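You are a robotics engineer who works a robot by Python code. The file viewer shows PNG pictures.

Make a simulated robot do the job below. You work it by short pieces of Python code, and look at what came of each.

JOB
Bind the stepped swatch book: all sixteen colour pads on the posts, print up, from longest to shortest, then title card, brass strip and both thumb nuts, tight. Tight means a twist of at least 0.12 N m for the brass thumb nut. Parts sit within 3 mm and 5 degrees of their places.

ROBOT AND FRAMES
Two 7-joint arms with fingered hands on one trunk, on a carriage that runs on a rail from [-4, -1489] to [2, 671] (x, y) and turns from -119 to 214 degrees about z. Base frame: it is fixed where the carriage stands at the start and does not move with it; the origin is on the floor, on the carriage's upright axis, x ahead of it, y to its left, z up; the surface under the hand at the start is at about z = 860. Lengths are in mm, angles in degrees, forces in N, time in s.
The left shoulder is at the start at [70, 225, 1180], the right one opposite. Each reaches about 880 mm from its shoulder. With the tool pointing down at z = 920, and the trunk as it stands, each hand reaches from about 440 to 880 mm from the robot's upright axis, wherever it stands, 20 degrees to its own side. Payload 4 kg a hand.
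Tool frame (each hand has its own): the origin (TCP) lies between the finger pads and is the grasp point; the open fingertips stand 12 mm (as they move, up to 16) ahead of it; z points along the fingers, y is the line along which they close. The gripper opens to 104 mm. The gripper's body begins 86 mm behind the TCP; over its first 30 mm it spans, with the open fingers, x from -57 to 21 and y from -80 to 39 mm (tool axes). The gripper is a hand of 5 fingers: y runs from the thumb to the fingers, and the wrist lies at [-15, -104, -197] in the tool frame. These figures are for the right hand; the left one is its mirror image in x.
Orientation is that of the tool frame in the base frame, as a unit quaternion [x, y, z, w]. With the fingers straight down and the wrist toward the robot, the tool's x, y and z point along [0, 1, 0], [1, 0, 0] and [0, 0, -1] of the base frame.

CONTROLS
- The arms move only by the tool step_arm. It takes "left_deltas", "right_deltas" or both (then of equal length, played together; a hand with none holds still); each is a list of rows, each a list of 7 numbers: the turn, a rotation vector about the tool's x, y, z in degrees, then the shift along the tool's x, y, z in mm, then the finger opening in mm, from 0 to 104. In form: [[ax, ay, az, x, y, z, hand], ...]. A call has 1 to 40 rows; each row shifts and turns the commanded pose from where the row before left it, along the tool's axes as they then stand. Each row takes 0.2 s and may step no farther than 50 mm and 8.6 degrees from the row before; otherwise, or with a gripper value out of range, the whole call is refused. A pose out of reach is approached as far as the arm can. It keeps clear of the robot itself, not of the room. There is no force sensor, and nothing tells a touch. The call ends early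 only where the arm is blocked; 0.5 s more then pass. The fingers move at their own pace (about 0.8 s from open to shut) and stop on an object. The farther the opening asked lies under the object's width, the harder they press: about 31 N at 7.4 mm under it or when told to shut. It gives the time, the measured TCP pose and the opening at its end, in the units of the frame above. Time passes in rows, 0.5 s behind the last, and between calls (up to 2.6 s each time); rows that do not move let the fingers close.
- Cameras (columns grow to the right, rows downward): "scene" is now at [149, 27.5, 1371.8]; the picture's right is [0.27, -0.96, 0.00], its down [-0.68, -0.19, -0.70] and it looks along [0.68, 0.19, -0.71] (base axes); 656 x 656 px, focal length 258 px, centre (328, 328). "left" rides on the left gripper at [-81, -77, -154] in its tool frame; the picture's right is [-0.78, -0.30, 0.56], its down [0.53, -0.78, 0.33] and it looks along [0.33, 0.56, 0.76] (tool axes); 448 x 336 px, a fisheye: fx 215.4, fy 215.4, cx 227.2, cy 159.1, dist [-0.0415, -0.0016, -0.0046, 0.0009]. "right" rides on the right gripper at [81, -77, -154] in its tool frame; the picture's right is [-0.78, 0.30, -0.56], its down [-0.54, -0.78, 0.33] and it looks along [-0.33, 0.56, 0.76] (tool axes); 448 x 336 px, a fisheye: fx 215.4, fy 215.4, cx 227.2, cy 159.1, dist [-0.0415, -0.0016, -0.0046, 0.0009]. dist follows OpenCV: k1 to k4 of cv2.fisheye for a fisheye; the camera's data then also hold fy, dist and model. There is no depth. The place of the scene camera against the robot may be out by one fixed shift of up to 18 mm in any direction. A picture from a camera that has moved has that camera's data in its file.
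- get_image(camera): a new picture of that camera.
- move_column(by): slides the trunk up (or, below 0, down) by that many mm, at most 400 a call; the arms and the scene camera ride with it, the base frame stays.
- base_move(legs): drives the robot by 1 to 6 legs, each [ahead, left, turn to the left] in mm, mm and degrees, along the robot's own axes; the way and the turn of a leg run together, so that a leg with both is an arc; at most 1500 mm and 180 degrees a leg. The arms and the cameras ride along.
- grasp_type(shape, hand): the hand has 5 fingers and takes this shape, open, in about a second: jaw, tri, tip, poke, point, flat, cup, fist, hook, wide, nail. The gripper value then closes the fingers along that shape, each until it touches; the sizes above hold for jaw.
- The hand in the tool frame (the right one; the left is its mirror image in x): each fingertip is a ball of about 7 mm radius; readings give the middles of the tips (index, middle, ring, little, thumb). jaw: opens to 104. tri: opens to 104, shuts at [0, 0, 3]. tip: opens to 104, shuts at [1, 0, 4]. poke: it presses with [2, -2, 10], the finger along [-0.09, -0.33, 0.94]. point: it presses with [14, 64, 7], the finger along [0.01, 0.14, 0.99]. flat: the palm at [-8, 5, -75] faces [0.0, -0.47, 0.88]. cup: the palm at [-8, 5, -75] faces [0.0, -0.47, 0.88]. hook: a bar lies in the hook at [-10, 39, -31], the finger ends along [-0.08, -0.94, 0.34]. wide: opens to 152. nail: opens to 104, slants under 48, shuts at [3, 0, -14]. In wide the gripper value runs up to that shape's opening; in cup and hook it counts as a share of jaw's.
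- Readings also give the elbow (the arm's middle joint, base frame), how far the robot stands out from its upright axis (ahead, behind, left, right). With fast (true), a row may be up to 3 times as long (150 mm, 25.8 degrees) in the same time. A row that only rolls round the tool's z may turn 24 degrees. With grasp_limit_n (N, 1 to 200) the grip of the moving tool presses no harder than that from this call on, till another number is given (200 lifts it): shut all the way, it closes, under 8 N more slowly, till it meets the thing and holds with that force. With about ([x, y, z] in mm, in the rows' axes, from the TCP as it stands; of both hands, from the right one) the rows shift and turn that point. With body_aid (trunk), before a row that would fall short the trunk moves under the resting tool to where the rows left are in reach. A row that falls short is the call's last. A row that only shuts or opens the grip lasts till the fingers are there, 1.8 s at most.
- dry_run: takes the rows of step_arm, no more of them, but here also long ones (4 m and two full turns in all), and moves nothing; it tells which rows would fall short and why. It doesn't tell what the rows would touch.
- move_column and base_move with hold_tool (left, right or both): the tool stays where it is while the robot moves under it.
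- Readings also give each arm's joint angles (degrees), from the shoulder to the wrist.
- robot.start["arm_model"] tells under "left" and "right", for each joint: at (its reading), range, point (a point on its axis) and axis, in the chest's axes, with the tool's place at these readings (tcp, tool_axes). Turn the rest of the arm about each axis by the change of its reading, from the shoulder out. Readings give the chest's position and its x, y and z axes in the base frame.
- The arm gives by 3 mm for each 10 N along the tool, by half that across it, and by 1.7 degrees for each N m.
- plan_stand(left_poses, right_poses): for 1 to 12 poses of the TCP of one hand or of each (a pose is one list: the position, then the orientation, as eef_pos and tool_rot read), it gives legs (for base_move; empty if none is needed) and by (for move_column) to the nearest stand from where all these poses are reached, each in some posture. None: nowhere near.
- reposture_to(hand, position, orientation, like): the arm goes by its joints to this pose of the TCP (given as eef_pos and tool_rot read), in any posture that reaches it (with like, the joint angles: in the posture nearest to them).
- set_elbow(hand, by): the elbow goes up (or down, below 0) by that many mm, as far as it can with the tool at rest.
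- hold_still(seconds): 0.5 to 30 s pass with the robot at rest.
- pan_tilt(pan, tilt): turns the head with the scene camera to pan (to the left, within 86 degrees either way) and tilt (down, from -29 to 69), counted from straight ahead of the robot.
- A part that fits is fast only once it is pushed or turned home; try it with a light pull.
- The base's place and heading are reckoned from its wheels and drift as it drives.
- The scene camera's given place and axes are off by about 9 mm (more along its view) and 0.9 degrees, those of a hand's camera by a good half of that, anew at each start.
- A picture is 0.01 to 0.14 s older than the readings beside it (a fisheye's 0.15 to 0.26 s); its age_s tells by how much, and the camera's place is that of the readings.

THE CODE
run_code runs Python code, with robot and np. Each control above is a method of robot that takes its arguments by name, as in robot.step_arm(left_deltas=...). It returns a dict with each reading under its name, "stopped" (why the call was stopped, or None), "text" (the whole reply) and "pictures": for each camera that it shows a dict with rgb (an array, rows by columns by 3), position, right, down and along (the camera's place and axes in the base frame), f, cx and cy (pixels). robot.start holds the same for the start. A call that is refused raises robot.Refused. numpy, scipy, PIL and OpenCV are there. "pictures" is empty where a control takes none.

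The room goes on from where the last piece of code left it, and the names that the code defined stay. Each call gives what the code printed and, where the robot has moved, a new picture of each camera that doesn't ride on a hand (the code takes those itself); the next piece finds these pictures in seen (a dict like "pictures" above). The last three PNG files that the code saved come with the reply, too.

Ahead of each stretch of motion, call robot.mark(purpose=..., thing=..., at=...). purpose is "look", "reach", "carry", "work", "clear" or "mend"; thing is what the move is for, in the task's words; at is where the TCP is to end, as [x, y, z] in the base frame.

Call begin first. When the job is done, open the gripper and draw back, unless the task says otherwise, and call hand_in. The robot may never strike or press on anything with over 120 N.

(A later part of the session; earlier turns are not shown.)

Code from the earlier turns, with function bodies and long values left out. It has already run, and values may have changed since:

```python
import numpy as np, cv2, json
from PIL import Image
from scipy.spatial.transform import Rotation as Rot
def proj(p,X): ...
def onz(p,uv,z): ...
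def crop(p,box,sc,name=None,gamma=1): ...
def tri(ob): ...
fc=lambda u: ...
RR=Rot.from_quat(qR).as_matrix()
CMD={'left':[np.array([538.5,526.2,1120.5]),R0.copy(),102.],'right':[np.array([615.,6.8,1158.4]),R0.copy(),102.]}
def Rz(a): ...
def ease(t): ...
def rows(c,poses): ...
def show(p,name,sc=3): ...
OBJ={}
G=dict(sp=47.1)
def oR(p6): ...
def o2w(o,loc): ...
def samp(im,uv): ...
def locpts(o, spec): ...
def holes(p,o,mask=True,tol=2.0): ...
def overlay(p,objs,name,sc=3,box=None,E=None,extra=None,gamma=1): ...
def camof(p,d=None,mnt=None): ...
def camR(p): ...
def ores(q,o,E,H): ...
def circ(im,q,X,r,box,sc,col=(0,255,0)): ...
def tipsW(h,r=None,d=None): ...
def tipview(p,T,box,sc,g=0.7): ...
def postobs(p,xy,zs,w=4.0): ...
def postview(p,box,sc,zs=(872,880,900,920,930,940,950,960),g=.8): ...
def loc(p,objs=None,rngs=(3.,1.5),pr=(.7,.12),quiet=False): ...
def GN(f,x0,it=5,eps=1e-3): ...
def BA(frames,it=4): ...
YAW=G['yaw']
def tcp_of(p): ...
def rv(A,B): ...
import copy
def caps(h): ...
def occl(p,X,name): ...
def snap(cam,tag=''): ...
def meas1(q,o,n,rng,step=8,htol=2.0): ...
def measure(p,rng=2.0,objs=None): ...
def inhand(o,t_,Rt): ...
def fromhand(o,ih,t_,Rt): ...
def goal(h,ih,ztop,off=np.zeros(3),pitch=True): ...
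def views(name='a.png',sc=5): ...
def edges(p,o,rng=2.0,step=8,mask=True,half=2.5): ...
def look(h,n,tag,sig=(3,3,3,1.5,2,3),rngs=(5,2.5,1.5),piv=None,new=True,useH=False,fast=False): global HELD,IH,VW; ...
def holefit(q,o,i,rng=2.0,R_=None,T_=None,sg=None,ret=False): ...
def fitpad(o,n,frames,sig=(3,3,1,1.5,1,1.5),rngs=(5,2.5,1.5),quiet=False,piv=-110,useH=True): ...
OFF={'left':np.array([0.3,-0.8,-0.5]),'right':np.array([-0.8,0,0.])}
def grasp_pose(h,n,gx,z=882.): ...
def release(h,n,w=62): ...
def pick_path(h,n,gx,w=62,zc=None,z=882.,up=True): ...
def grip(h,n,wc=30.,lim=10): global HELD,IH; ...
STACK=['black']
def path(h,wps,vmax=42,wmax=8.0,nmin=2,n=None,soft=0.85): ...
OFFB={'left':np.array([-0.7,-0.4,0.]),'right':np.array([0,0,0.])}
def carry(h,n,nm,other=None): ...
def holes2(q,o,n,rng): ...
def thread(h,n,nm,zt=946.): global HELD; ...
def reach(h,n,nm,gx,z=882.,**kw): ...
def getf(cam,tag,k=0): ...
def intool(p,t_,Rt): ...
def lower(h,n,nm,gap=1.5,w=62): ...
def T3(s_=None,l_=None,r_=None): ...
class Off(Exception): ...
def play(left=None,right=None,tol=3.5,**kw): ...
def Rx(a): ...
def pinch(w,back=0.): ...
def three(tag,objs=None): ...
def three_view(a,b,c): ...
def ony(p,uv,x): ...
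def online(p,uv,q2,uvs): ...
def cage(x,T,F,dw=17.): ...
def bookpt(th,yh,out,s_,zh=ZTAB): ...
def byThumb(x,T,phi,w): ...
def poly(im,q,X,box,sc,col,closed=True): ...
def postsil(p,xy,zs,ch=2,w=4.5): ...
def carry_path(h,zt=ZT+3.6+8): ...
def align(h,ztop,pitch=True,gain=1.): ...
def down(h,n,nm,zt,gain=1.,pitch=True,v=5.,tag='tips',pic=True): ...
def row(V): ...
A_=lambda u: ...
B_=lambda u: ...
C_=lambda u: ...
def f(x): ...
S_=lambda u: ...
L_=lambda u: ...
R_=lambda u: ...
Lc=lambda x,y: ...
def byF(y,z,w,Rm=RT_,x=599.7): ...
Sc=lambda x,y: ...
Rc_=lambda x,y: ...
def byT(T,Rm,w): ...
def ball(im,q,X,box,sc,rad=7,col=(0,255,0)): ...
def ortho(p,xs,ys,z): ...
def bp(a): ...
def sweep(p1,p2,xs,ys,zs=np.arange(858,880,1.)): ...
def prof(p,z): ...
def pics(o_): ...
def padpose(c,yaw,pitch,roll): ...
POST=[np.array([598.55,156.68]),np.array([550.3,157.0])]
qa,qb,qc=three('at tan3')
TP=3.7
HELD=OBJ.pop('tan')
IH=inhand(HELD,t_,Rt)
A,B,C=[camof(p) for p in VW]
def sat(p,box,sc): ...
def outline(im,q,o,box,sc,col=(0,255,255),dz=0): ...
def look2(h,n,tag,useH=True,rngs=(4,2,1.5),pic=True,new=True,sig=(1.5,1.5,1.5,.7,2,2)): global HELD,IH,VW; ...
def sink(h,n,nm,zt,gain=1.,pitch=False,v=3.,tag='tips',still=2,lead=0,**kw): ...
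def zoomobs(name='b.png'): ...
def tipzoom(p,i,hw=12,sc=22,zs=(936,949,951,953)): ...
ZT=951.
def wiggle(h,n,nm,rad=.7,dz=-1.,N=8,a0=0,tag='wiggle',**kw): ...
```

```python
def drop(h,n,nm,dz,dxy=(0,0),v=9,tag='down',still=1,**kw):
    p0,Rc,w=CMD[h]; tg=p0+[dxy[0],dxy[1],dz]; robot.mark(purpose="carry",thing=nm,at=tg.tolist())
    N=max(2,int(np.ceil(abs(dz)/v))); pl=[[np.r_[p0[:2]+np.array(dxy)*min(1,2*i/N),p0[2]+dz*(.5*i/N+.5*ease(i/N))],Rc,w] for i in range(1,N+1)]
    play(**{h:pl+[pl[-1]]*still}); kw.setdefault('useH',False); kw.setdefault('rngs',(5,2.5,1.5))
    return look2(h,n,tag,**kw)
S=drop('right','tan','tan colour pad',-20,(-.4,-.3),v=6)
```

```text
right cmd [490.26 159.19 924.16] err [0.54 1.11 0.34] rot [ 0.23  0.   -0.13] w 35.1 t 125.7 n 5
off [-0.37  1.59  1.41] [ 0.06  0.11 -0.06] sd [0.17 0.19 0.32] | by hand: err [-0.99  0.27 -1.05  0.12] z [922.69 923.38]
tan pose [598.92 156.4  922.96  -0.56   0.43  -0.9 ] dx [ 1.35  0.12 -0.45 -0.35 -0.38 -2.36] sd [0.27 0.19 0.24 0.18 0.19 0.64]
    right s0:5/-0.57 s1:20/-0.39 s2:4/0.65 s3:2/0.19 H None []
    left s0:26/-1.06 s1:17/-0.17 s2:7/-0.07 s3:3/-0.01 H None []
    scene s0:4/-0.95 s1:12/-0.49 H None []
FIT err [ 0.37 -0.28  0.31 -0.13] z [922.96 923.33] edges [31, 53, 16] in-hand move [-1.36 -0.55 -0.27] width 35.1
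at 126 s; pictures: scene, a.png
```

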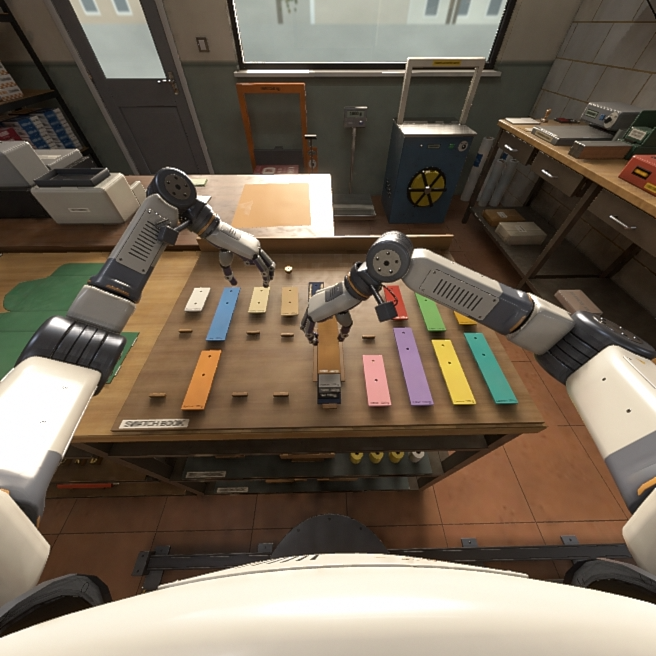

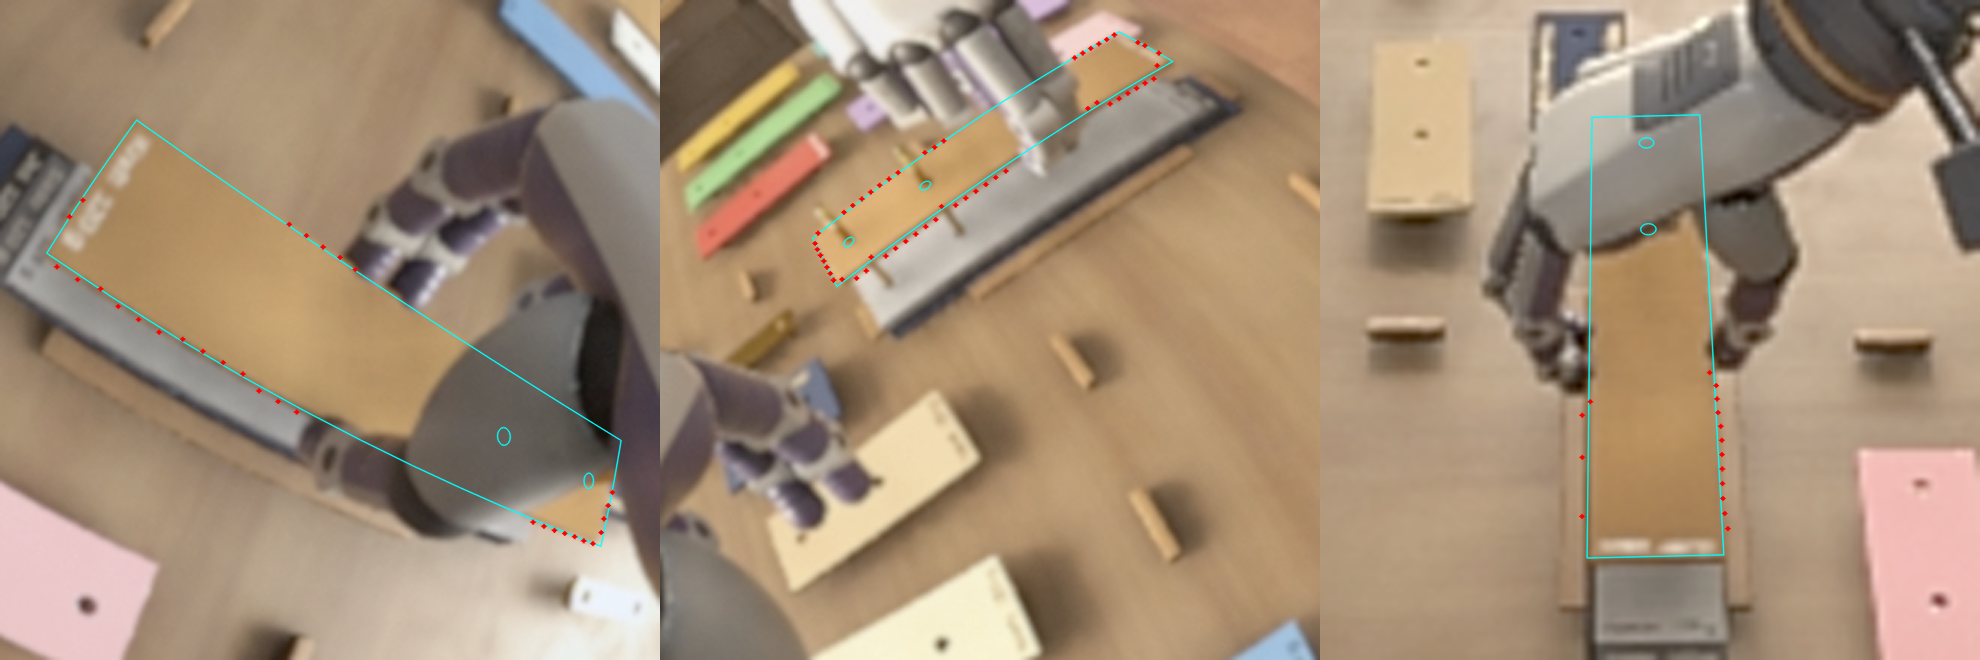

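```python
S=drop('right','tan','tan colour pad',-35,(0,-.3),v=9)
```

```text
right cmd [490.26 158.89 889.16] err [-0.96 -0.19  0.44] rot [ 0.23  0.   -0.13] w 34.8 t 126.8 n 5
off [-0.37  1.63  2.06] [ 0.01  0.1  -0.07] sd [0.14 0.15 0.28] | by hand: err [ 0.37 -0.57  0.31 -0.4 ] z [888.64 888.99]
tan pose [599.53 156.69 889.15  -0.3   -0.03   1.24] dx [ 0.61  0.06 -0.35  0.28 -0.45  2.19] sd [0.19 0.18 0.26 0.16 0.21 0.66]
    right s0:12/0.11 s1:19/0.61 s2:3/0.16 s3:6/-0.14 H None []
    left s0:26/0.26 s1:13/0.04 s2:7/-0.04 s3:7/0.42 H None []
    scene s0:10/0.56 s1:7/0.11 H None []
FIT err [ 0.98  0.01  0.92 -0.05] z [889.15 889.12] edges [40, 53, 17] in-hand move [-0.61  0.58 -0.51] width 34.8
at 127 s; pictures: scene, a.png
```

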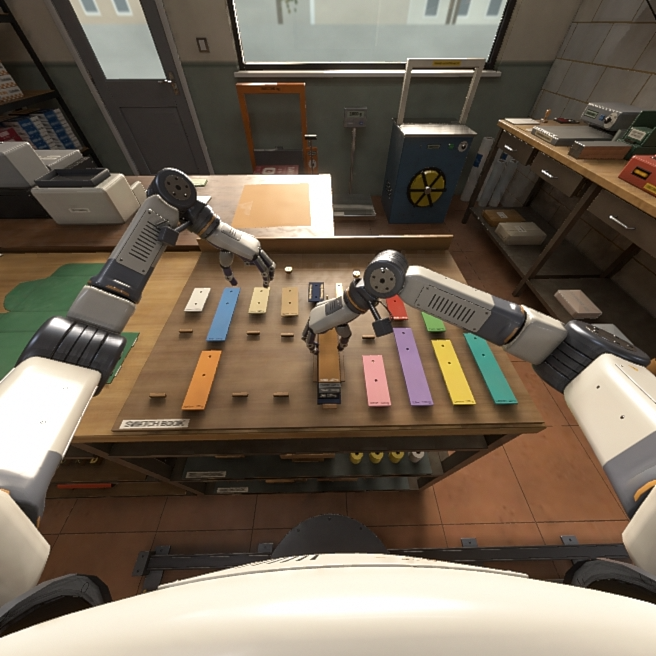

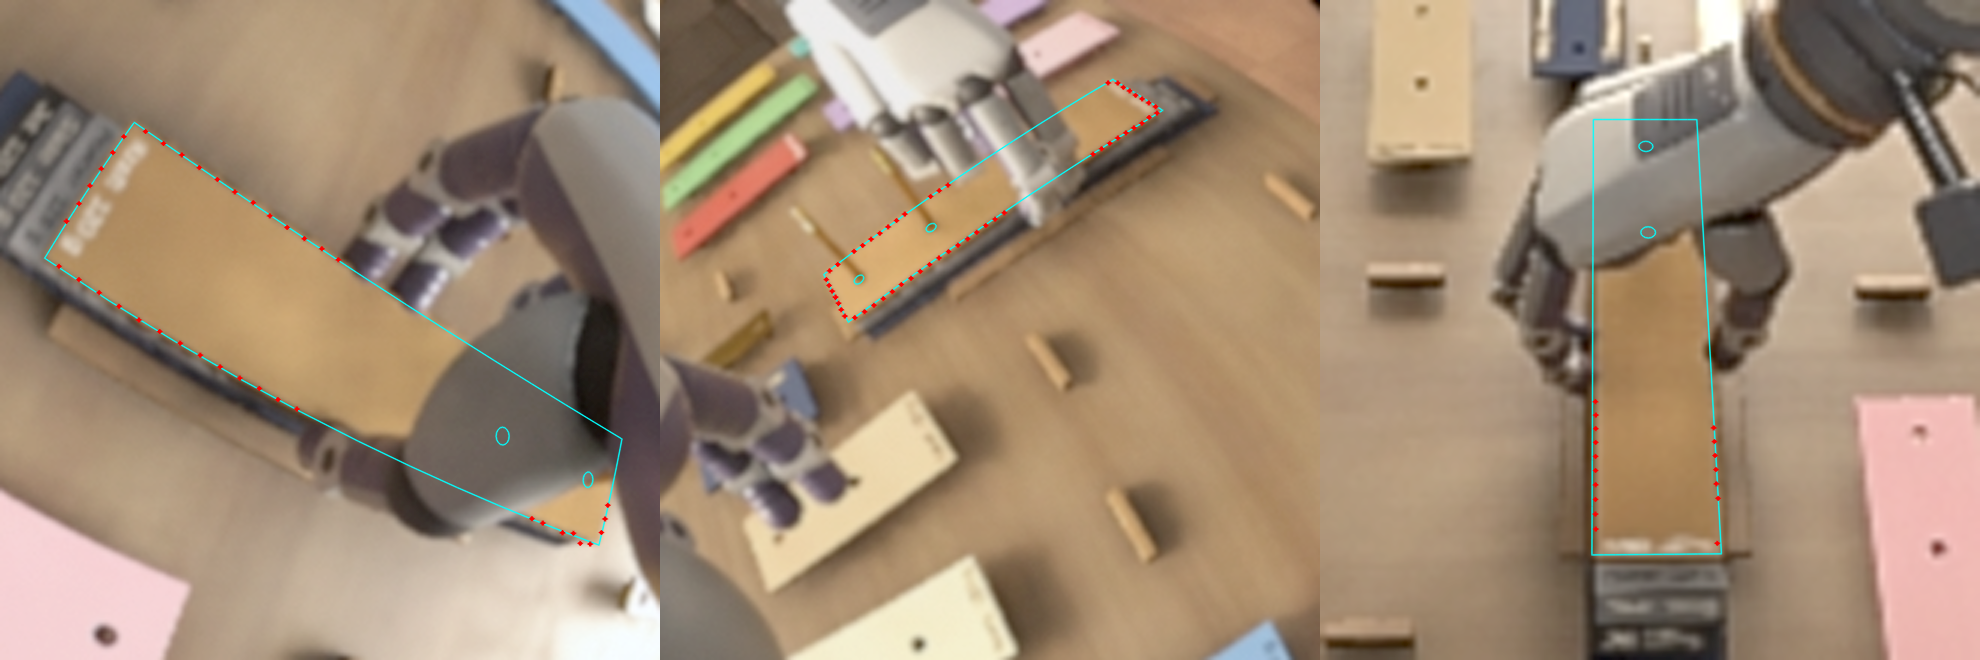

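```python
def nextpick(h,prev,n,nm,gx,z=882.3,zc=None,w=62):
    p0,Rc,_=CMD[h]; robot.mark(purpose="clear",thing=prev,at=p0.tolist()); play(**{h:[[p0,Rc,float(w)]]})
    pl,g=pick_path(h,n,gx,z=z,zc=zc,w=w); robot.mark(purpose="reach",thing=nm,at=g.tolist()); play(**{h:pl+[pl[-1]]})
def atpad(h,n,tag=None,pic=True):
    global qa,qb,qc,A,B,C
    o=OBJ[n]; qa,qb,qc=three(tag or 'at '+n); own=qa if h=='right' else qb; t_,Rt=tcp_of(own); print('off',t_-CMD[h][0])
    o=fitpad(o,n,[qa,qb,qc],sig=(1,1,.3,1,.2,.3),rngs=(3,1.5),useH=False); o.pop('M',None); print('in hand',inhand(o,t_,Rt)[0])
    if pic: Image.fromarray(np.hstack([overlay(camof(qa),[o],None,2,gamma=.8),overlay(camof(qb),[o],None,2,gamma=.8)])).save('a.png')
    return o,t_,Rt
def posts(fs,zmin,zmax=931,upd=False):
    out=[]
    for i in (0,1):
        M=[];y=[];tx=''
        for p in fs:
            s_=postsil(p,POST[i],np.arange(zmin,zmax,2.))
            if len(s_)<3: continue
            k=np.hypot(s_[:,2],s_[:,3]); d_=(s_[:,2:4]/k[:,None]).mean(0); m_=np.median(s_[:,1]/k); wt=min(1,len(s_)/6)**.5
            M.append(d_*wt); y.append(m_*wt); tx+=' %s(%d) %.2f along (%.2f,%.2f);'%(p['cam'],len(s_),m_,*d_)
        M=np.vstack(M+[np.eye(2)*.3]); y=np.r_[y,0,0]; x=np.linalg.lstsq(M,y,rcond=None)[0]; out.append(x); print('post',i,'shift',x,tx)
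    return np.array(out)
OFF['right']=np.array([-1.6,.5,-.6])
nextpick('right','tan colour pad','purple','purple colour pad',108); STACK.append('tan')
o5,t_,Rt=atpad('right','purple'); posts([qa,qb,qc],892); crop(qc,(300,290,360,410),7,'b.png',.8);
```

```text
right cmd [490.26 158.89 889.16] err [-0.66 -0.09 -0.06] rot [ 0.23  0.   -0.13] w 64.0 t 128.3 n 1
right cmd [430.93 -27.05 882.9 ] err [-0.03  1.55  1.  ] rot [ 0.23 -0.12  0.01] w 63.9 t 131.2 n 13
right at purple d [-0.64  0.31 -0.32 -0.09 -0.07  0.  ] sd [0.1  0.07 0.13 0.07 0.1  0.04] n 159 rms 0.33
left at purple d [ 0.6   0.71  0.4   0.07 -0.04 -0.08] sd [0.22 0.12 0.26 0.06 0.09 0.03] n 251 rms 0.38
scene at purple d [-0.39 -0.11 -0.13  0.01 -0.01 -0.02] sd [0.47 0.53 0.38 0.04 0.05 0.03] n 447 rms 0.23
off [-2.19  1.38  1.5 ]
purple pose [537.2  -28.35 880.01  -0.2   -0.01  -0.04] dx [-0.12  0.08 -0.02  0.15 -0.01 -0.04] sd [0.29 0.16 0.2  0.18 0.14 0.28]
    right s0:14/-0.00 s1:17/0.11 s2:4/0.03 s3:7/-0.06 H None []
    left s0:19/-0.27 s2:7/-0.14 H None []
    scene s0:21/0.08 s1:16/-0.04 s2:4/-0.05 s3:7/-0.11 H None []
in hand [-108.46   -2.1     4.62]
post 0 shift [-1.   -0.13]  left(17) -1.10 along (0.99,0.14); scene(5) -0.16 along (0.02,1.00);
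post 1 shift [-0.97  0.49]  right(6) 1.19 along (-0.79,0.62); left(16) -0.98 along (1.00,-0.05); scene(20) 0.43 along (0.03,1.00);
at 131 s; pictures: scene, a.png, b.png
```

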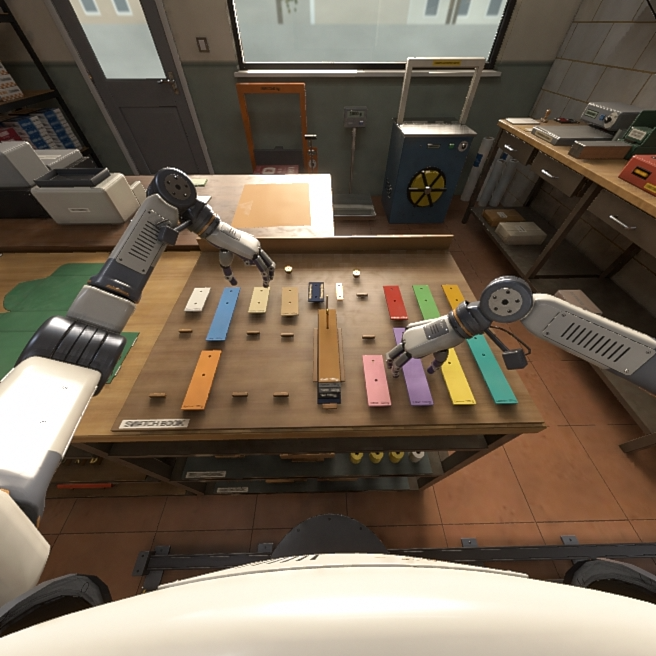

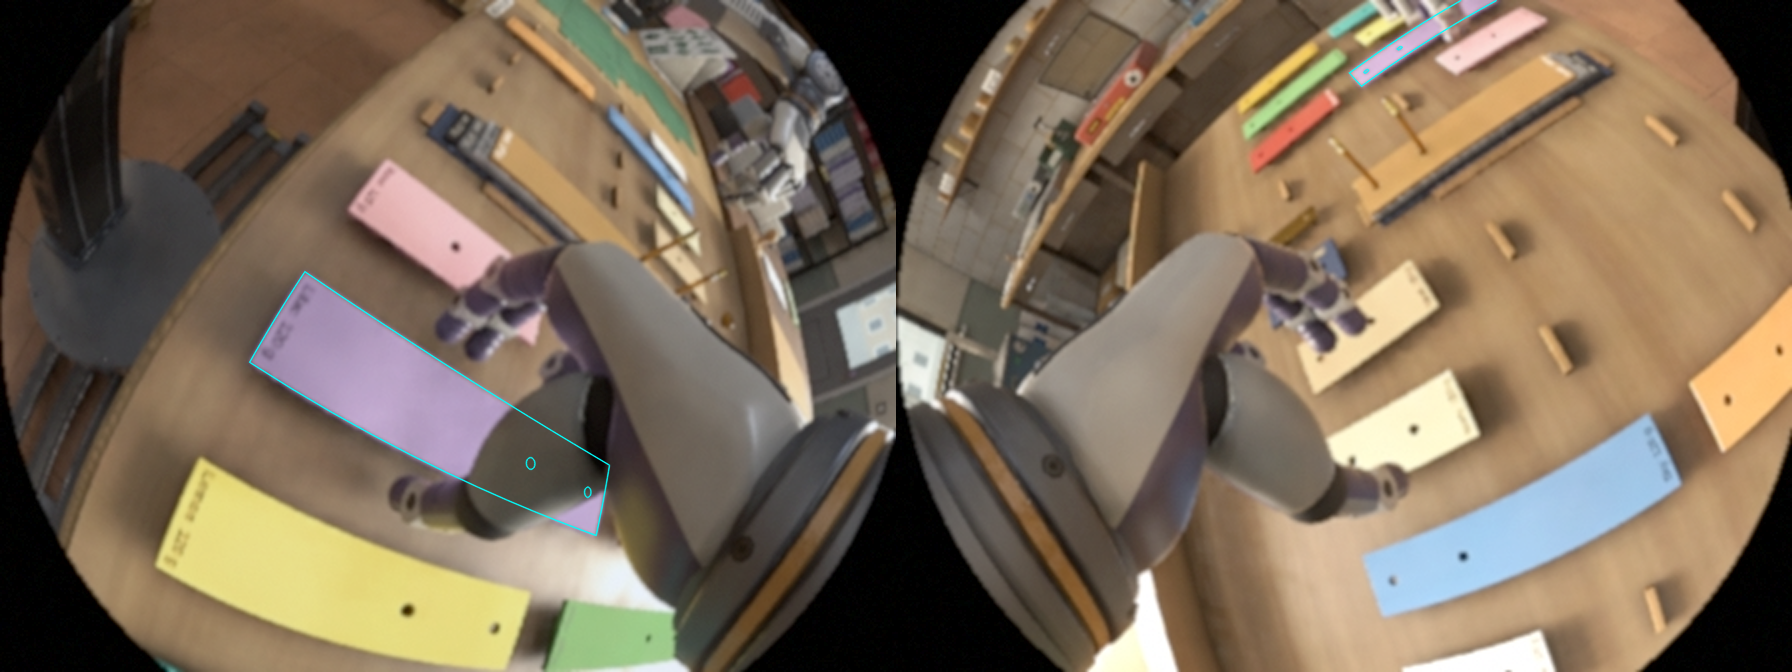

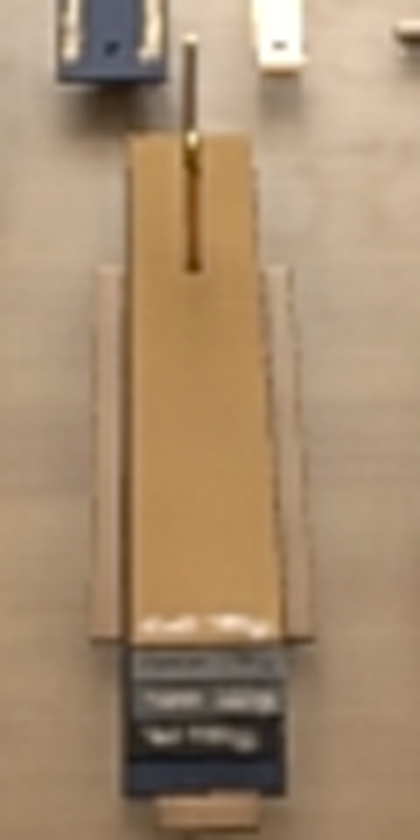

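```python
def scenepost(p,i,zs):
    q=camof(p); im=p['imf']; out=[]
    for z in zs:
        X=np.r_[POST[i],z]; ys=np.arange(-7,7.01,.25); u=proj(q,X+np.outer(ys,[0,1,0])); pr=samp(im,u).mean(1); pb=samp(im,u)[:,2]
        bg=np.interp(ys,[-7,7],[pb[:3].mean(),pb[-3:].mean()]); d=bg-pb; d=np.where(d>.25*d.max(),d-.25*d.max(),0)
        out.append((z,(d*ys).sum()/max(d.sum(),1e-6),(bg-pb).max(),pb[0],pb[-1]))
    return np.array(out)
for p in (getf('scene','stand1'),getf('scene','at tan3'),qc):
    print(p['tag']); print(scenepost(p,0,np.arange(905,950,4.)).T); print(scenepost(p,1,np.arange(893,936,4.)).T[:3])
Image.fromarray(np.hstack([crop(p,(318,292,338,336),18) for p in (getf('scene','stand1'),getf('scene','at tan3'),qc)])).save('a.png')
```

```text
stand1
[[905.   909.   913.   917.   921.   925.   929.   933.   937.   941.   945.   949.  ]
 [  2.51   1.04   0.77   0.79   0.77   0.72   0.68   0.58   0.53   0.49   0.41   0.47]
 [ 33.79  56.68  67.44  66.83  72.16  78.17  81.84  84.76  89.48  93.5   96.25  57.91]
 [148.16 146.72 143.74 142.32 146.55 151.24 153.88 153.16 153.49 154.75 153.51 156.05]
 [ 96.56  95.82  95.16  94.93 101.92 112.4  119.9  123.68 133.96 132.92 127.15 126.42]]
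[[893.   897.   901.   905.   909.   913.   917.   921.   925.   929.   933.  ]
 [  0.06   0.02   0.     0.02   0.05   0.13   0.1    0.04   0.04   0.04   0.09]
 [103.21 103.86 104.53 105.26 106.01 103.51 103.84 103.71 104.48 107.2  108.22]]
at tan3
[[905.   909.   913.   917.   921.   925.   929.   933.   937.   941.   945.   949.  ]
 [  2.48   0.96   0.8    0.81   0.8    0.77   0.74   0.63   0.52   0.39   0.27   0.38]
 [ 40.23  61.75  71.13  69.81  72.43  77.87  83.16  81.56  88.97  91.31  93.33  75.88]
 [147.59 147.99 144.04 145.22 147.2  149.97 153.37 152.15 153.86 153.94 154.42 157.17]
 [103.6   98.69  96.17  95.35 104.48 113.98 118.95 119.45 136.3  131.39 123.96 127.28]]
[[893.   897.   901.   905.   909.   913.   917.   921.   925.   929.   933.  ]
 [  0.28   0.27   0.26   0.29   0.26   0.09   0.04   0.07   0.2    0.32   0.34]
 [ 97.64  96.39  97.9   98.94 102.1  100.83 100.42 101.94 106.49 109.32 108.83]]
at purple
[[905.   909.   913.   917.   921.   925.   929.   933.   937.   941.   945.   949.  ]
 [  2.41   0.93   0.74   0.67   0.59   0.61   0.57   0.42   0.35   0.24   0.21   0.53]
 [ 35.28  59.72  69.82  69.83  76.2   80.75  83.24  84.86  93.49  96.47  94.24  29.1 ]
 [120.03 145.39 145.29 144.32 146.38 150.6  153.67 153.45 154.73 154.65 153.46 155.89]
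 [ 83.88  84.84  92.6   96.41 105.18 114.02 118.28 114.68 128.87 130.78 122.13 121.47]]
[[893.   897.   901.   905.   909.   913.   917.   921.   925.   929.   933.  ]
 [  0.18   0.21   0.19   0.25   0.37   0.53   0.52   0.53   0.54   0.52   0.29]
 [ 58.96  57.23  57.34  56.84  56.1   57.15  59.08  61.1   61.41  59.85  61.04]]
at 131 s; pictures: a.png
```

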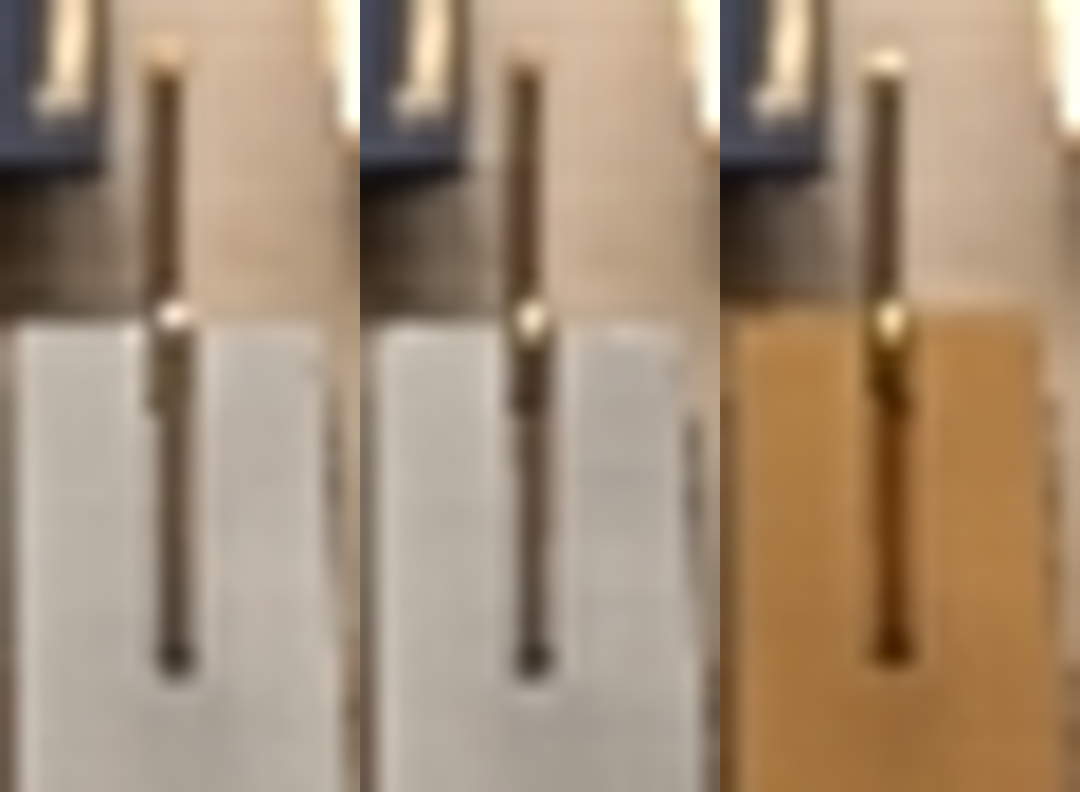

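```python
def setposts(far,near):
    global POST,YAW
    POST=[np.array(far,float),np.array(near,float)]; d=POST[0]-POST[1]; YAW=np.degrees(np.arctan2(d[1],d[0])); print('POST',POST,'yaw',YAW)
setposts((597.55,156.95),(549.3,157.35))
def take(h,n,nm,o,t_,Rt,zin=2.2,lim=20,wc=30.,zh=8.,other=None,ymid=-1.7):
    """close on the pad, carry it over the posts, measure"""
    global HELD,IH
    p0,Rc,w=CMD[h]; ih=inhand(o,t_,Rt); dz=zin-ih[0][2]; dz=dz if abs(dz)>.7 else 0.
    p1=p0+[0,0,dz]; robot.mark(purpose="reach",thing=nm,at=p1.tolist())
    r=play(**{h:([[p1,Rc,w]] if dz else [])+[[p1,Rc,wc]]},grasp_limit_n=lim)
    HELD=copy.deepcopy(o); OBJ.pop(n); ih=inhand(o,t_+[0,0,dz],Rt); ih[0][1]=ymid; IH=ih; G['own']=h
    assert wc+2<r[h+'_width']<wc+12,'no grip'
    pl,tg=carry_path(h,zt=ZT+TP+zh); robot.mark(purpose="carry",thing=nm,at=tg.tolist())
    kw={h:pl+[pl[-1]]*2}
    if other is not None: kw['right' if h=='left' else 'left']=other
    play(**kw); return look2(h,n,'hover',rngs=(6,3,1.5),sig=(2,2,2,1.5,3,3))
OFFB['right']=np.array([-.6,1.,0.])
S=take('right','purple','purple colour pad',o5,t_,Rt)
```

```text
POST [array([597.55, 156.95]), array([549.3 , 157.35])] yaw -0.47498003717602333
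right cmd [430.93 -27.05 880.48] err [0.17 1.45 1.32] rot [ 0.23 -0.12  0.01] w 39.4 t 132.3 n 2
right cmd [489.74 158.76 964.85] err [-0.04 -0.06  0.15] rot [ 0.23 -0.12 -0.21] w 30.9 t 134.9 n 12
off [-0.6  -0.73  0.25] [-0.02  0.07 -0.31] sd [0.23 0.34 0.39] | by hand: err [ 0.01 -2.31 -0.05 -2.05] z [962.77 962.93]
purple pose [595.03 155.07 961.11   0.62   2.5   -2.  ] dx [-2.44 -2.22  2.73  1.4   2.32 -1.71] sd [1.27 0.59 0.87 0.68 1.05 2.23]
    right  H None []
    left s0:1/0.49 s1:6/-0.16 s2:1/0.90 H None []
    scene s0:12/0.02 s1:1/-0.84 H None []
FIT err [-2.52 -1.88 -2.54 -2.8 ] z [961.11 963.22] edges [0, 8, 13] in-hand move [2.54 0.4  1.66] width 30.9
at 135 s; pictures: scene, a.png
```

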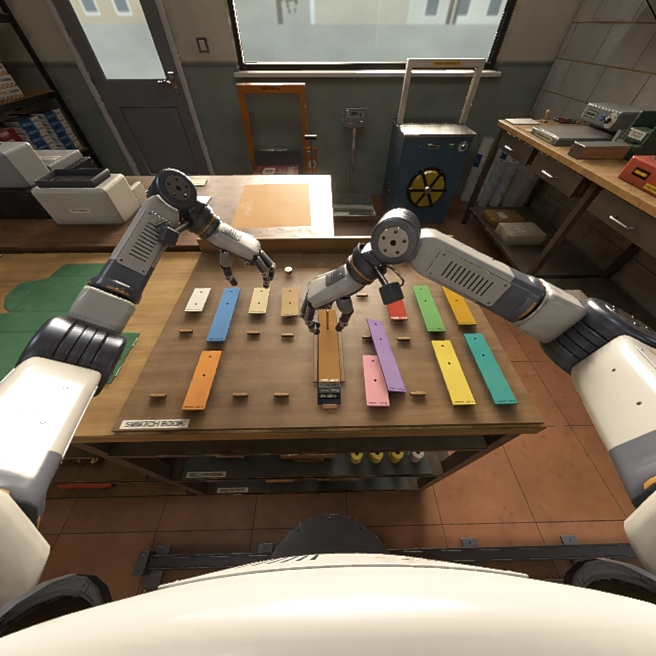

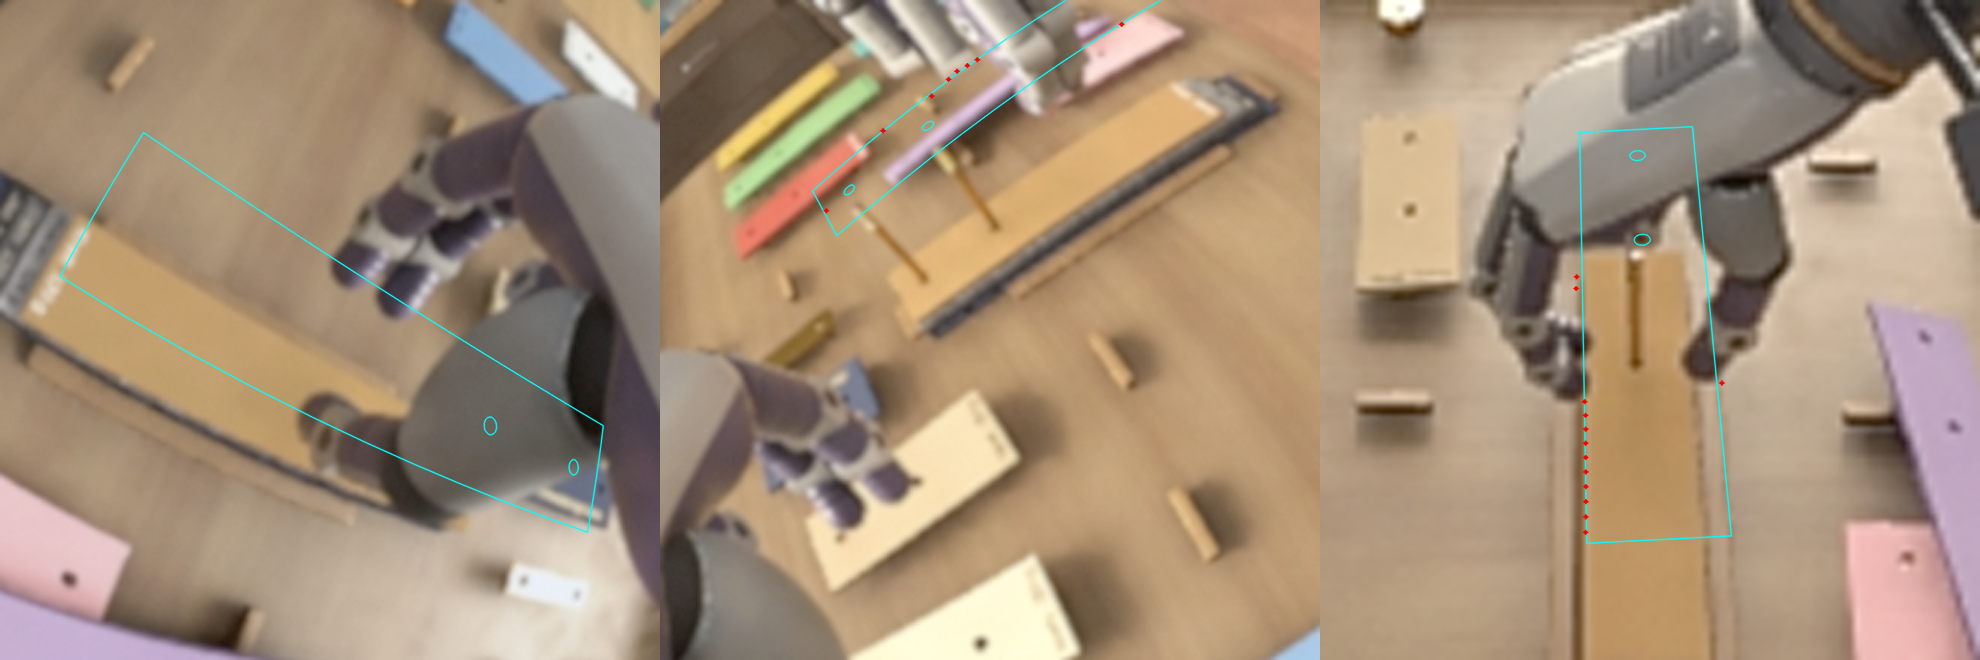

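```python
PURPLE=copy.deepcopy(HELD); PURPLE.pop('M',None)
PINK=OBJ.pop('pink')
qa,qb,qc=three('fallen2'); A,B,C=camof(qa),camof(qb),camof(qc)
Image.fromarray(np.hstack([overlay(A,[PINK],None,3,(0,100,300,336),gamma=.8),overlay(B,[PINK],None,708/118,(200,0,340,118),gamma=.8)[:708]])).save('a.png')
overlay(C,[PINK],'b.png',8,(340,305,440,420),gamma=.8);
```

```text
right fallen2 d [ 0.18 -0.46 -0.97 -0.2   0.04 -0.15] sd [0.68 0.7  0.66 0.12 0.11 0.12] n 98 rms 0.42
left fallen2 d [ 0.41  0.79  0.3   0.16 -0.16 -0.04] sd [0.32 0.12 0.26 0.07 0.16 0.03] n 178 rms 0.37
scene fallen2 d [-0.31 -0.17  0.14  0.03  0.03 -0.02] sd [0.5  0.66 0.4  0.04 0.05 0.03] n 399 rms 0.19
at 135 s; pictures: a.png, b.png
```

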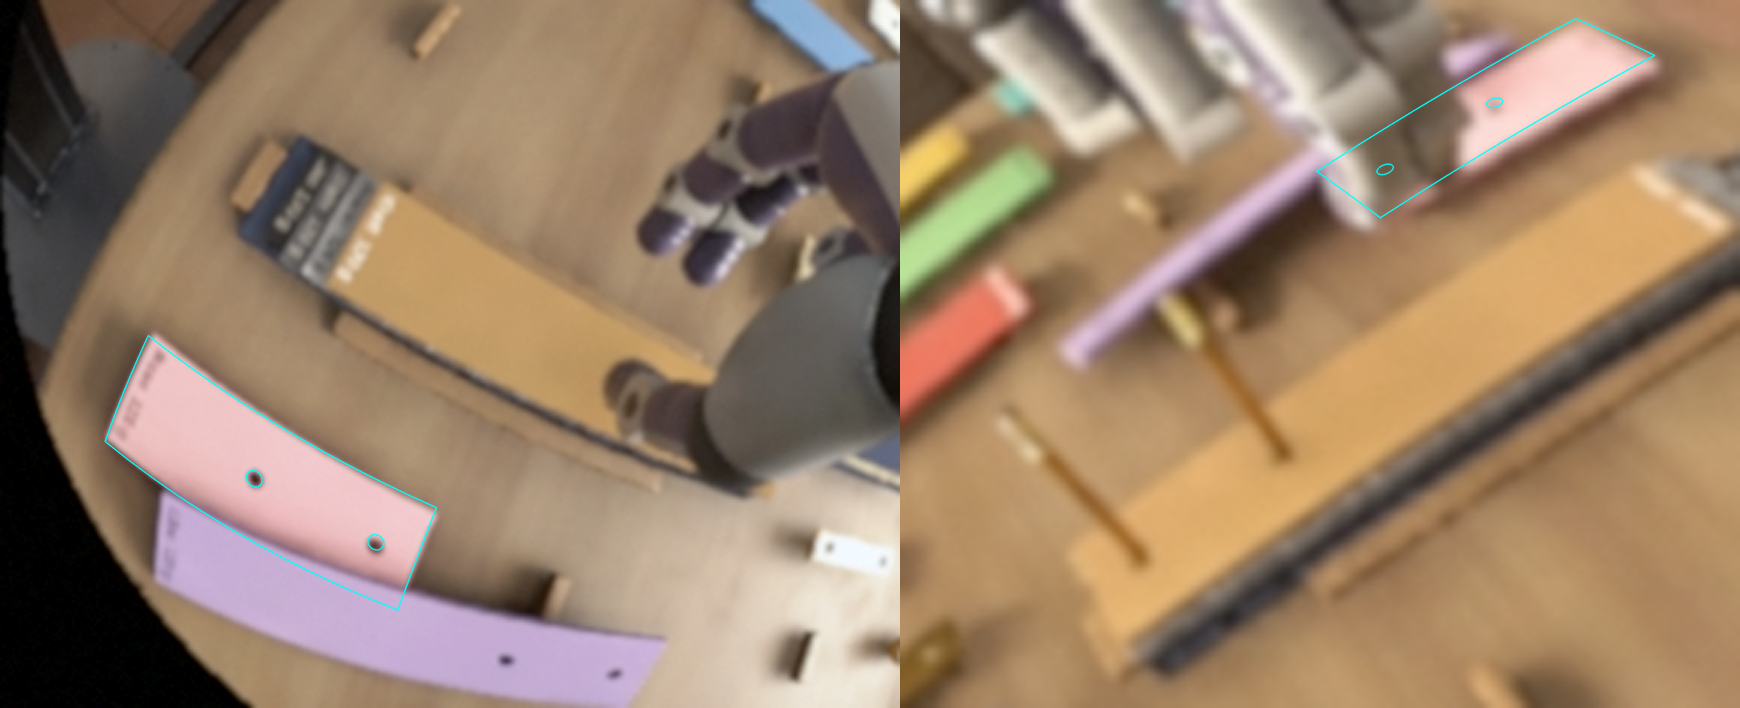

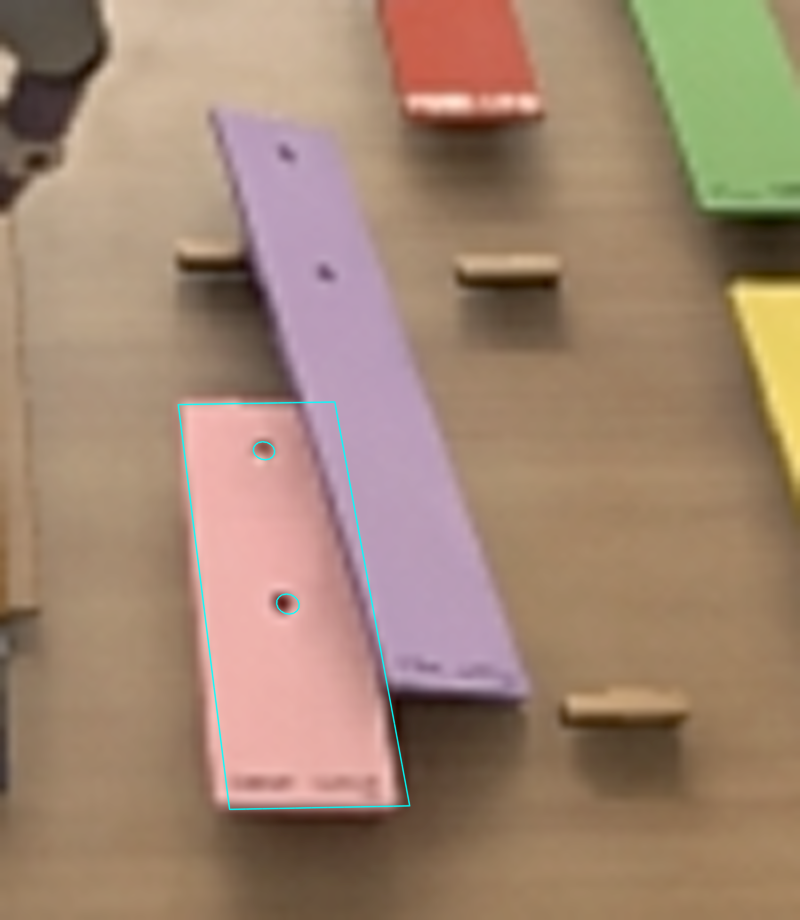

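```python
Sc=lambda x,y:(340+(x+.5)/8-.5,305+(y+.5)/8-.5); Rc_=lambda x,y:((x+.5)/3-.5,100+(y+.5)/3-.5); Lc=lambda x,y:(200+(x-900+.5)/6-.5,(y+.5)/6-.5)
print('far hole',tri([(C,Sc(287,152)),(A,Rc_(615,674))])); print('near hole',tri([(C,Sc(325,272)),(A,Rc_(506,660))]))
print('head left',tri([(C,Sc(212,107)),(A,Rc_(666,638)),(B,Lc(1075,362))]))
print('tail left',tri([(C,Sc(388,690)),(A,Rc_(163,490))])); print('tail right',tri([(C,Sc(530,692)),(A,Rc_(154,581))]))
o=copy.deepcopy(PURPLE); o['p']=np.array([568,36,880,5,0,24.])
for p in (qa,qb,qc): p['block']={}
o=fitpad(o,'purple',[qa,qb,qc],sig=(5,5,5,3,1,8),rngs=(6,4,2.5,1.5),useH=False); o=fitpad(o,'purple',[qa,qb,qc],sig=(5,5,5,3,1,8),rngs=(2.5,1.5),useH=False); PU=o
print(o2w(o,locpts(o,np.array([[0,0,0],[1,0,0],[0,1,0],[1,1,0.]]))))
for p in (qa,qb,qc): p['block']={'purple':PU}
PK=fitpad(PINK,'pink',[qa,qb,qc],sig=(2,3,.3,2,.3,1),rngs=(3,2,1.5),useH=True)
Image.fromarray(np.hstack([overlay(A,[PK,PU],None,3,(0,100,300,336),gamma=.8),overlay(C,[PK,PU],None,708/118,(340,303,440,421),gamma=.8)[:708]])).save('a.png')
```

```text
far hole (array([569.01,  33.22, 879.56]), [array([ 0.3, -0. ]), array([ 0.2, -0.5])])
near hole (array([519.28,  29.2 , 881.72]), [array([ 0.4, -0. ]), array([ 0.2, -0.6])])
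head left (array([582.31,  56.4 , 886.8 ]), [array([ 0.3, -0. ]), array([ 0.2, -0.4]), array([0., 0.])])
tail left (array([380.8 ,  35.62, 886.08]), [array([ 0.4, -0. ]), array([ 0.3, -0.7])])
tail right (array([385.47,  -5.09, 873.79]), [array([ 0.5, -0.1]), array([ 0.2, -0.8])])
purple pose [567.46  33.64 880.26   6.15   0.09  24.95] dx [-0.32 -4.55  0.43  1.15  0.09  0.95] sd [0.32 0.37 0.97 0.26 0.52 0.6 ]
    right s0:33/0.25 s1:19/-0.47 s2:5/-0.49 s3:5/-0.21 H None []
    left s2:7/-0.99 H None []
    scene s0:32/-0.40 s1:32/0.50 s2:7/0.29 s3:7/-0.24 H None []
purple pose [567.46  33.65 880.26   6.16   0.09  24.97] dx [-0.   -0.01 -0.    0.01 -0.    0.02] sd [0.32 0.37 0.97 0.26 0.52 0.6 ]
    right s0:33/0.24 s1:19/-0.47 s2:5/-0.52 s3:5/-0.21 H None []
    left s2:7/-0.97 H None []
    scene s0:32/-0.41 s1:32/0.50 s2:7/0.27 s3:7/-0.24 H None []
[[581.27  55.68 889.74]
 [585.62  15.05 870.72]
 [381.3   34.12 890.06]
 [385.65  -6.51 871.04]]
pink pose [458.15  55.31 879.48  -2.47   0.14  -0.64] dx [ 0.58  2.35 -0.27 -2.12  0.14 -0.64] sd [0.15 0.34 0.26 0.25 0.25 0.86]
    right s0:20/-0.09 s1:4/-0.57 s2:5/0.04 s3:7/-0.07 H [0. 1.] [ 0.04 -0.17  0.1  -0.14]
    left s0:13/-0.84 s1:3/0.89 s3:3/0.45 H None []
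    scene s0:20/-0.61 s1:5/0.23 s2:5/-0.12 s3:7/-0.01 H None []
at 135 s; pictures: a.png
```

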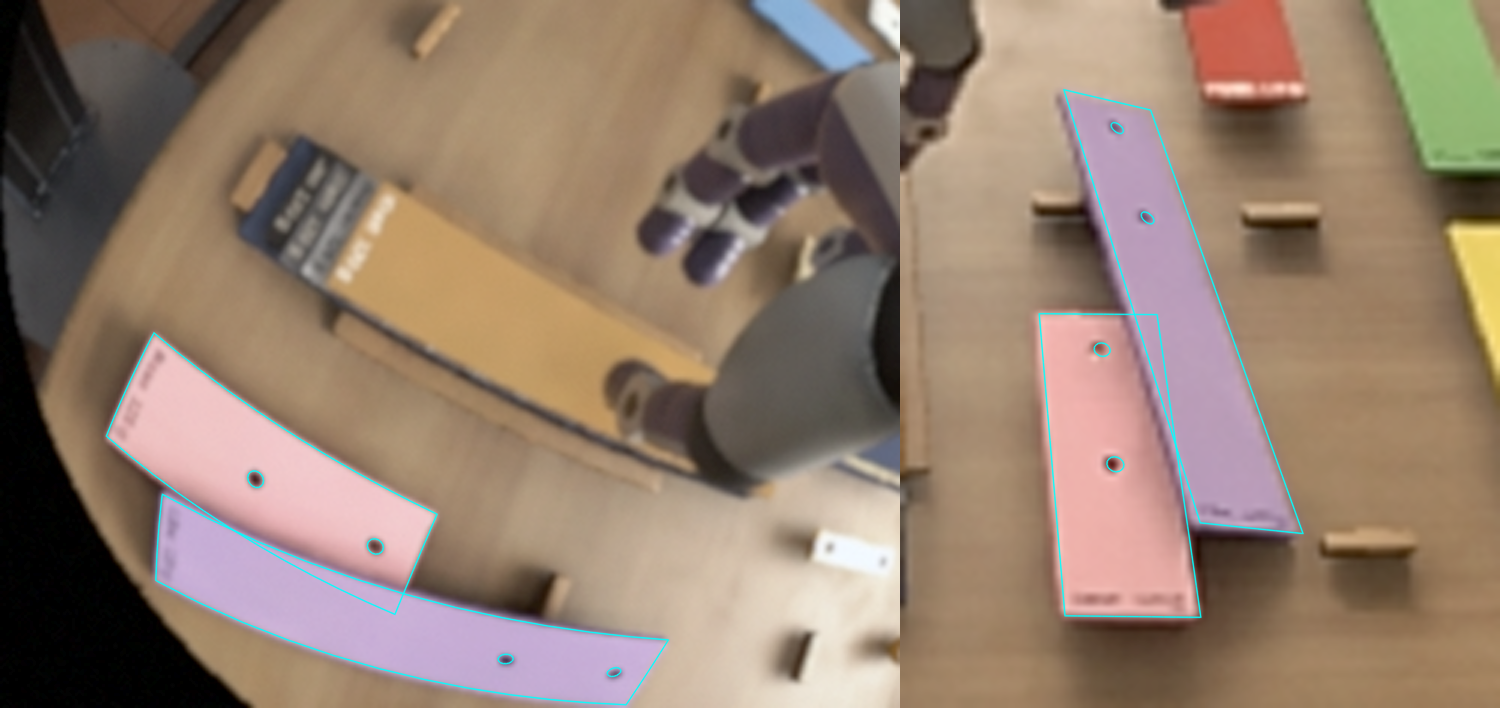

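```python
_play1=play
def quant(h,x):
    if x is None: return None
    x=[list(k) for k in x]; w0=CMD[h][2]; ws=[k[2] for k in x]; out=[]; cur=w0
    for i,w in enumerate(ws):
        hold=(i==len(ws)-1) or abs(ws[i+1]-w)<1e-6
        nxt=next((ws[j] for j in range(i,len(ws)) if j==len(ws)-1 or abs(ws[j+1]-ws[j])<1e-6),w)
        if hold: cur=w
        elif abs(w-cur)>=3.2 and (abs(nxt-w)>=3.2): cur=w
        elif abs(w-cur)>=3.2: cur=nxt
        x[i][2]=float(cur)
    return x
def play(left=None,right=None,**kw): return _play1(left=quant('left',left),right=quant('right',right),**kw)
def Ry(a): return Rot.from_euler('y',a,degrees=True).as_matrix()
# fixed things: the free rest
print('near rest of tan',[onz(C,Sc(x,250),876.4) for x in (178,240)],'purple rests',[onz(C,Sc(x,y),876.4) for x,y in ((457,265),(561,265),(560,700),(688,700))])
PK.pop('M',None); PU.pop('M',None)
def byFi(F,Rm,w,d=np.array([-1.5,.3,0.])): return [np.array(F,float)-Rm@np.array([0,6.3+w/2,3.9])-d,Rm,float(w)]
R1=Rz(6)@Ry(6)@RR
k0=[CMD['right'][0]+[12,-55,2],Rz(2)@Ry(1)@RR,16.]; k1=byFi([555,42,925],Rz(5.5)@Ry(5)@RR,4); k2=byFi([562.3,39.5,894],R1,4)
pl=path('right',[tuple(k0),tuple(k1),tuple(k2)],vmax=30)
pl+=[byFi([562.4,40.5,890],R1,4),byFi([562.5,42.5,887],R1,4),byFi([562.6,44.5,884],R1,4),byFi([562.8,46,881],R1,4)]
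robot.mark(purpose="mend",thing="purple colour pad",at=pl[-1][0].tolist())
r=play(right=pl+[pl[-1]]*2,grasp_limit_n=12)
qa,qb,qc=three('pressed'); A,B,C=camof(qa),camof(qb),camof(qc); t_,Rt=tcp_of(qa); print('off',t_-CMD['right'][0],r['right_fingertips'])
o=copy.deepcopy(PU); o['p']=np.array([567.5,35.5,874.3,6.2,9,0.])
for p in (qa,qb,qc): p['block']={}
o=fitpad(o,'purple',[qa,qb,qc],sig=(5,5,5,3,3,8),rngs=(6,4,2.5,1.5),useH=False,piv=0)
def pics(os_):
    Image.fromarray(np.hstack([overlay(A,os_,None,3,(20,80,340,316),gamma=.8),overlay(B,os_,None,708/118,(180,0,340,118),gamma=.8)[:708]])).save('a.png'); overlay(C,os_,'b.png',6,(330,270,450,420),gamma=.8)
pics([o,PK])
```

```text
near rest of tan [array([532.9 ,  72.41, 876.4 ]), array([532.41,  53.39, 876.4 ])] purple rests [array([524.88, -12.05, 876.4 ]), array([524.06, -43.79, 876.4 ]), array([381.47, -10.38, 876.4 ]), array([380.59, -43.72, 876.4 ])]
right cmd [565.57  37.49 884.88] err [1.53 1.01 3.22] rot [ 0.05  0.2  -0.38] w 5.2 t 138.3 n 16
Traceback (most recent call last):
  File "code108", line 25, in <module>
    r=play(right=pl+[pl[-1]]*2,grasp_limit_n=12)
  File "code108", line 14, in play
    def play(left=None,right=None,**kw): return _play1(left=quant('left',left),right=quant('right',right),**kw)
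                                                ~~~~~~^^^^^^^^^^^^^^^^^^^^^^^^^^^^^^^^^^^^^^^^^^^^^^^^^^^^^^^^^
  File "code39", line 9, in play
    if e>tol or er>tol*.4 or r['stopped']: raise Off('%s is off by %.1f mm, %.1f deg'%(h,e,er))
                                           ^^^^^^^^^^^^^^^^^^^^^^^^^^^^^^^^^^^^^^^^^^^^^^^^^^^^
Off: right is off by 3.7 mm, 0.4 deg
at 138 s; pictures: scene
```

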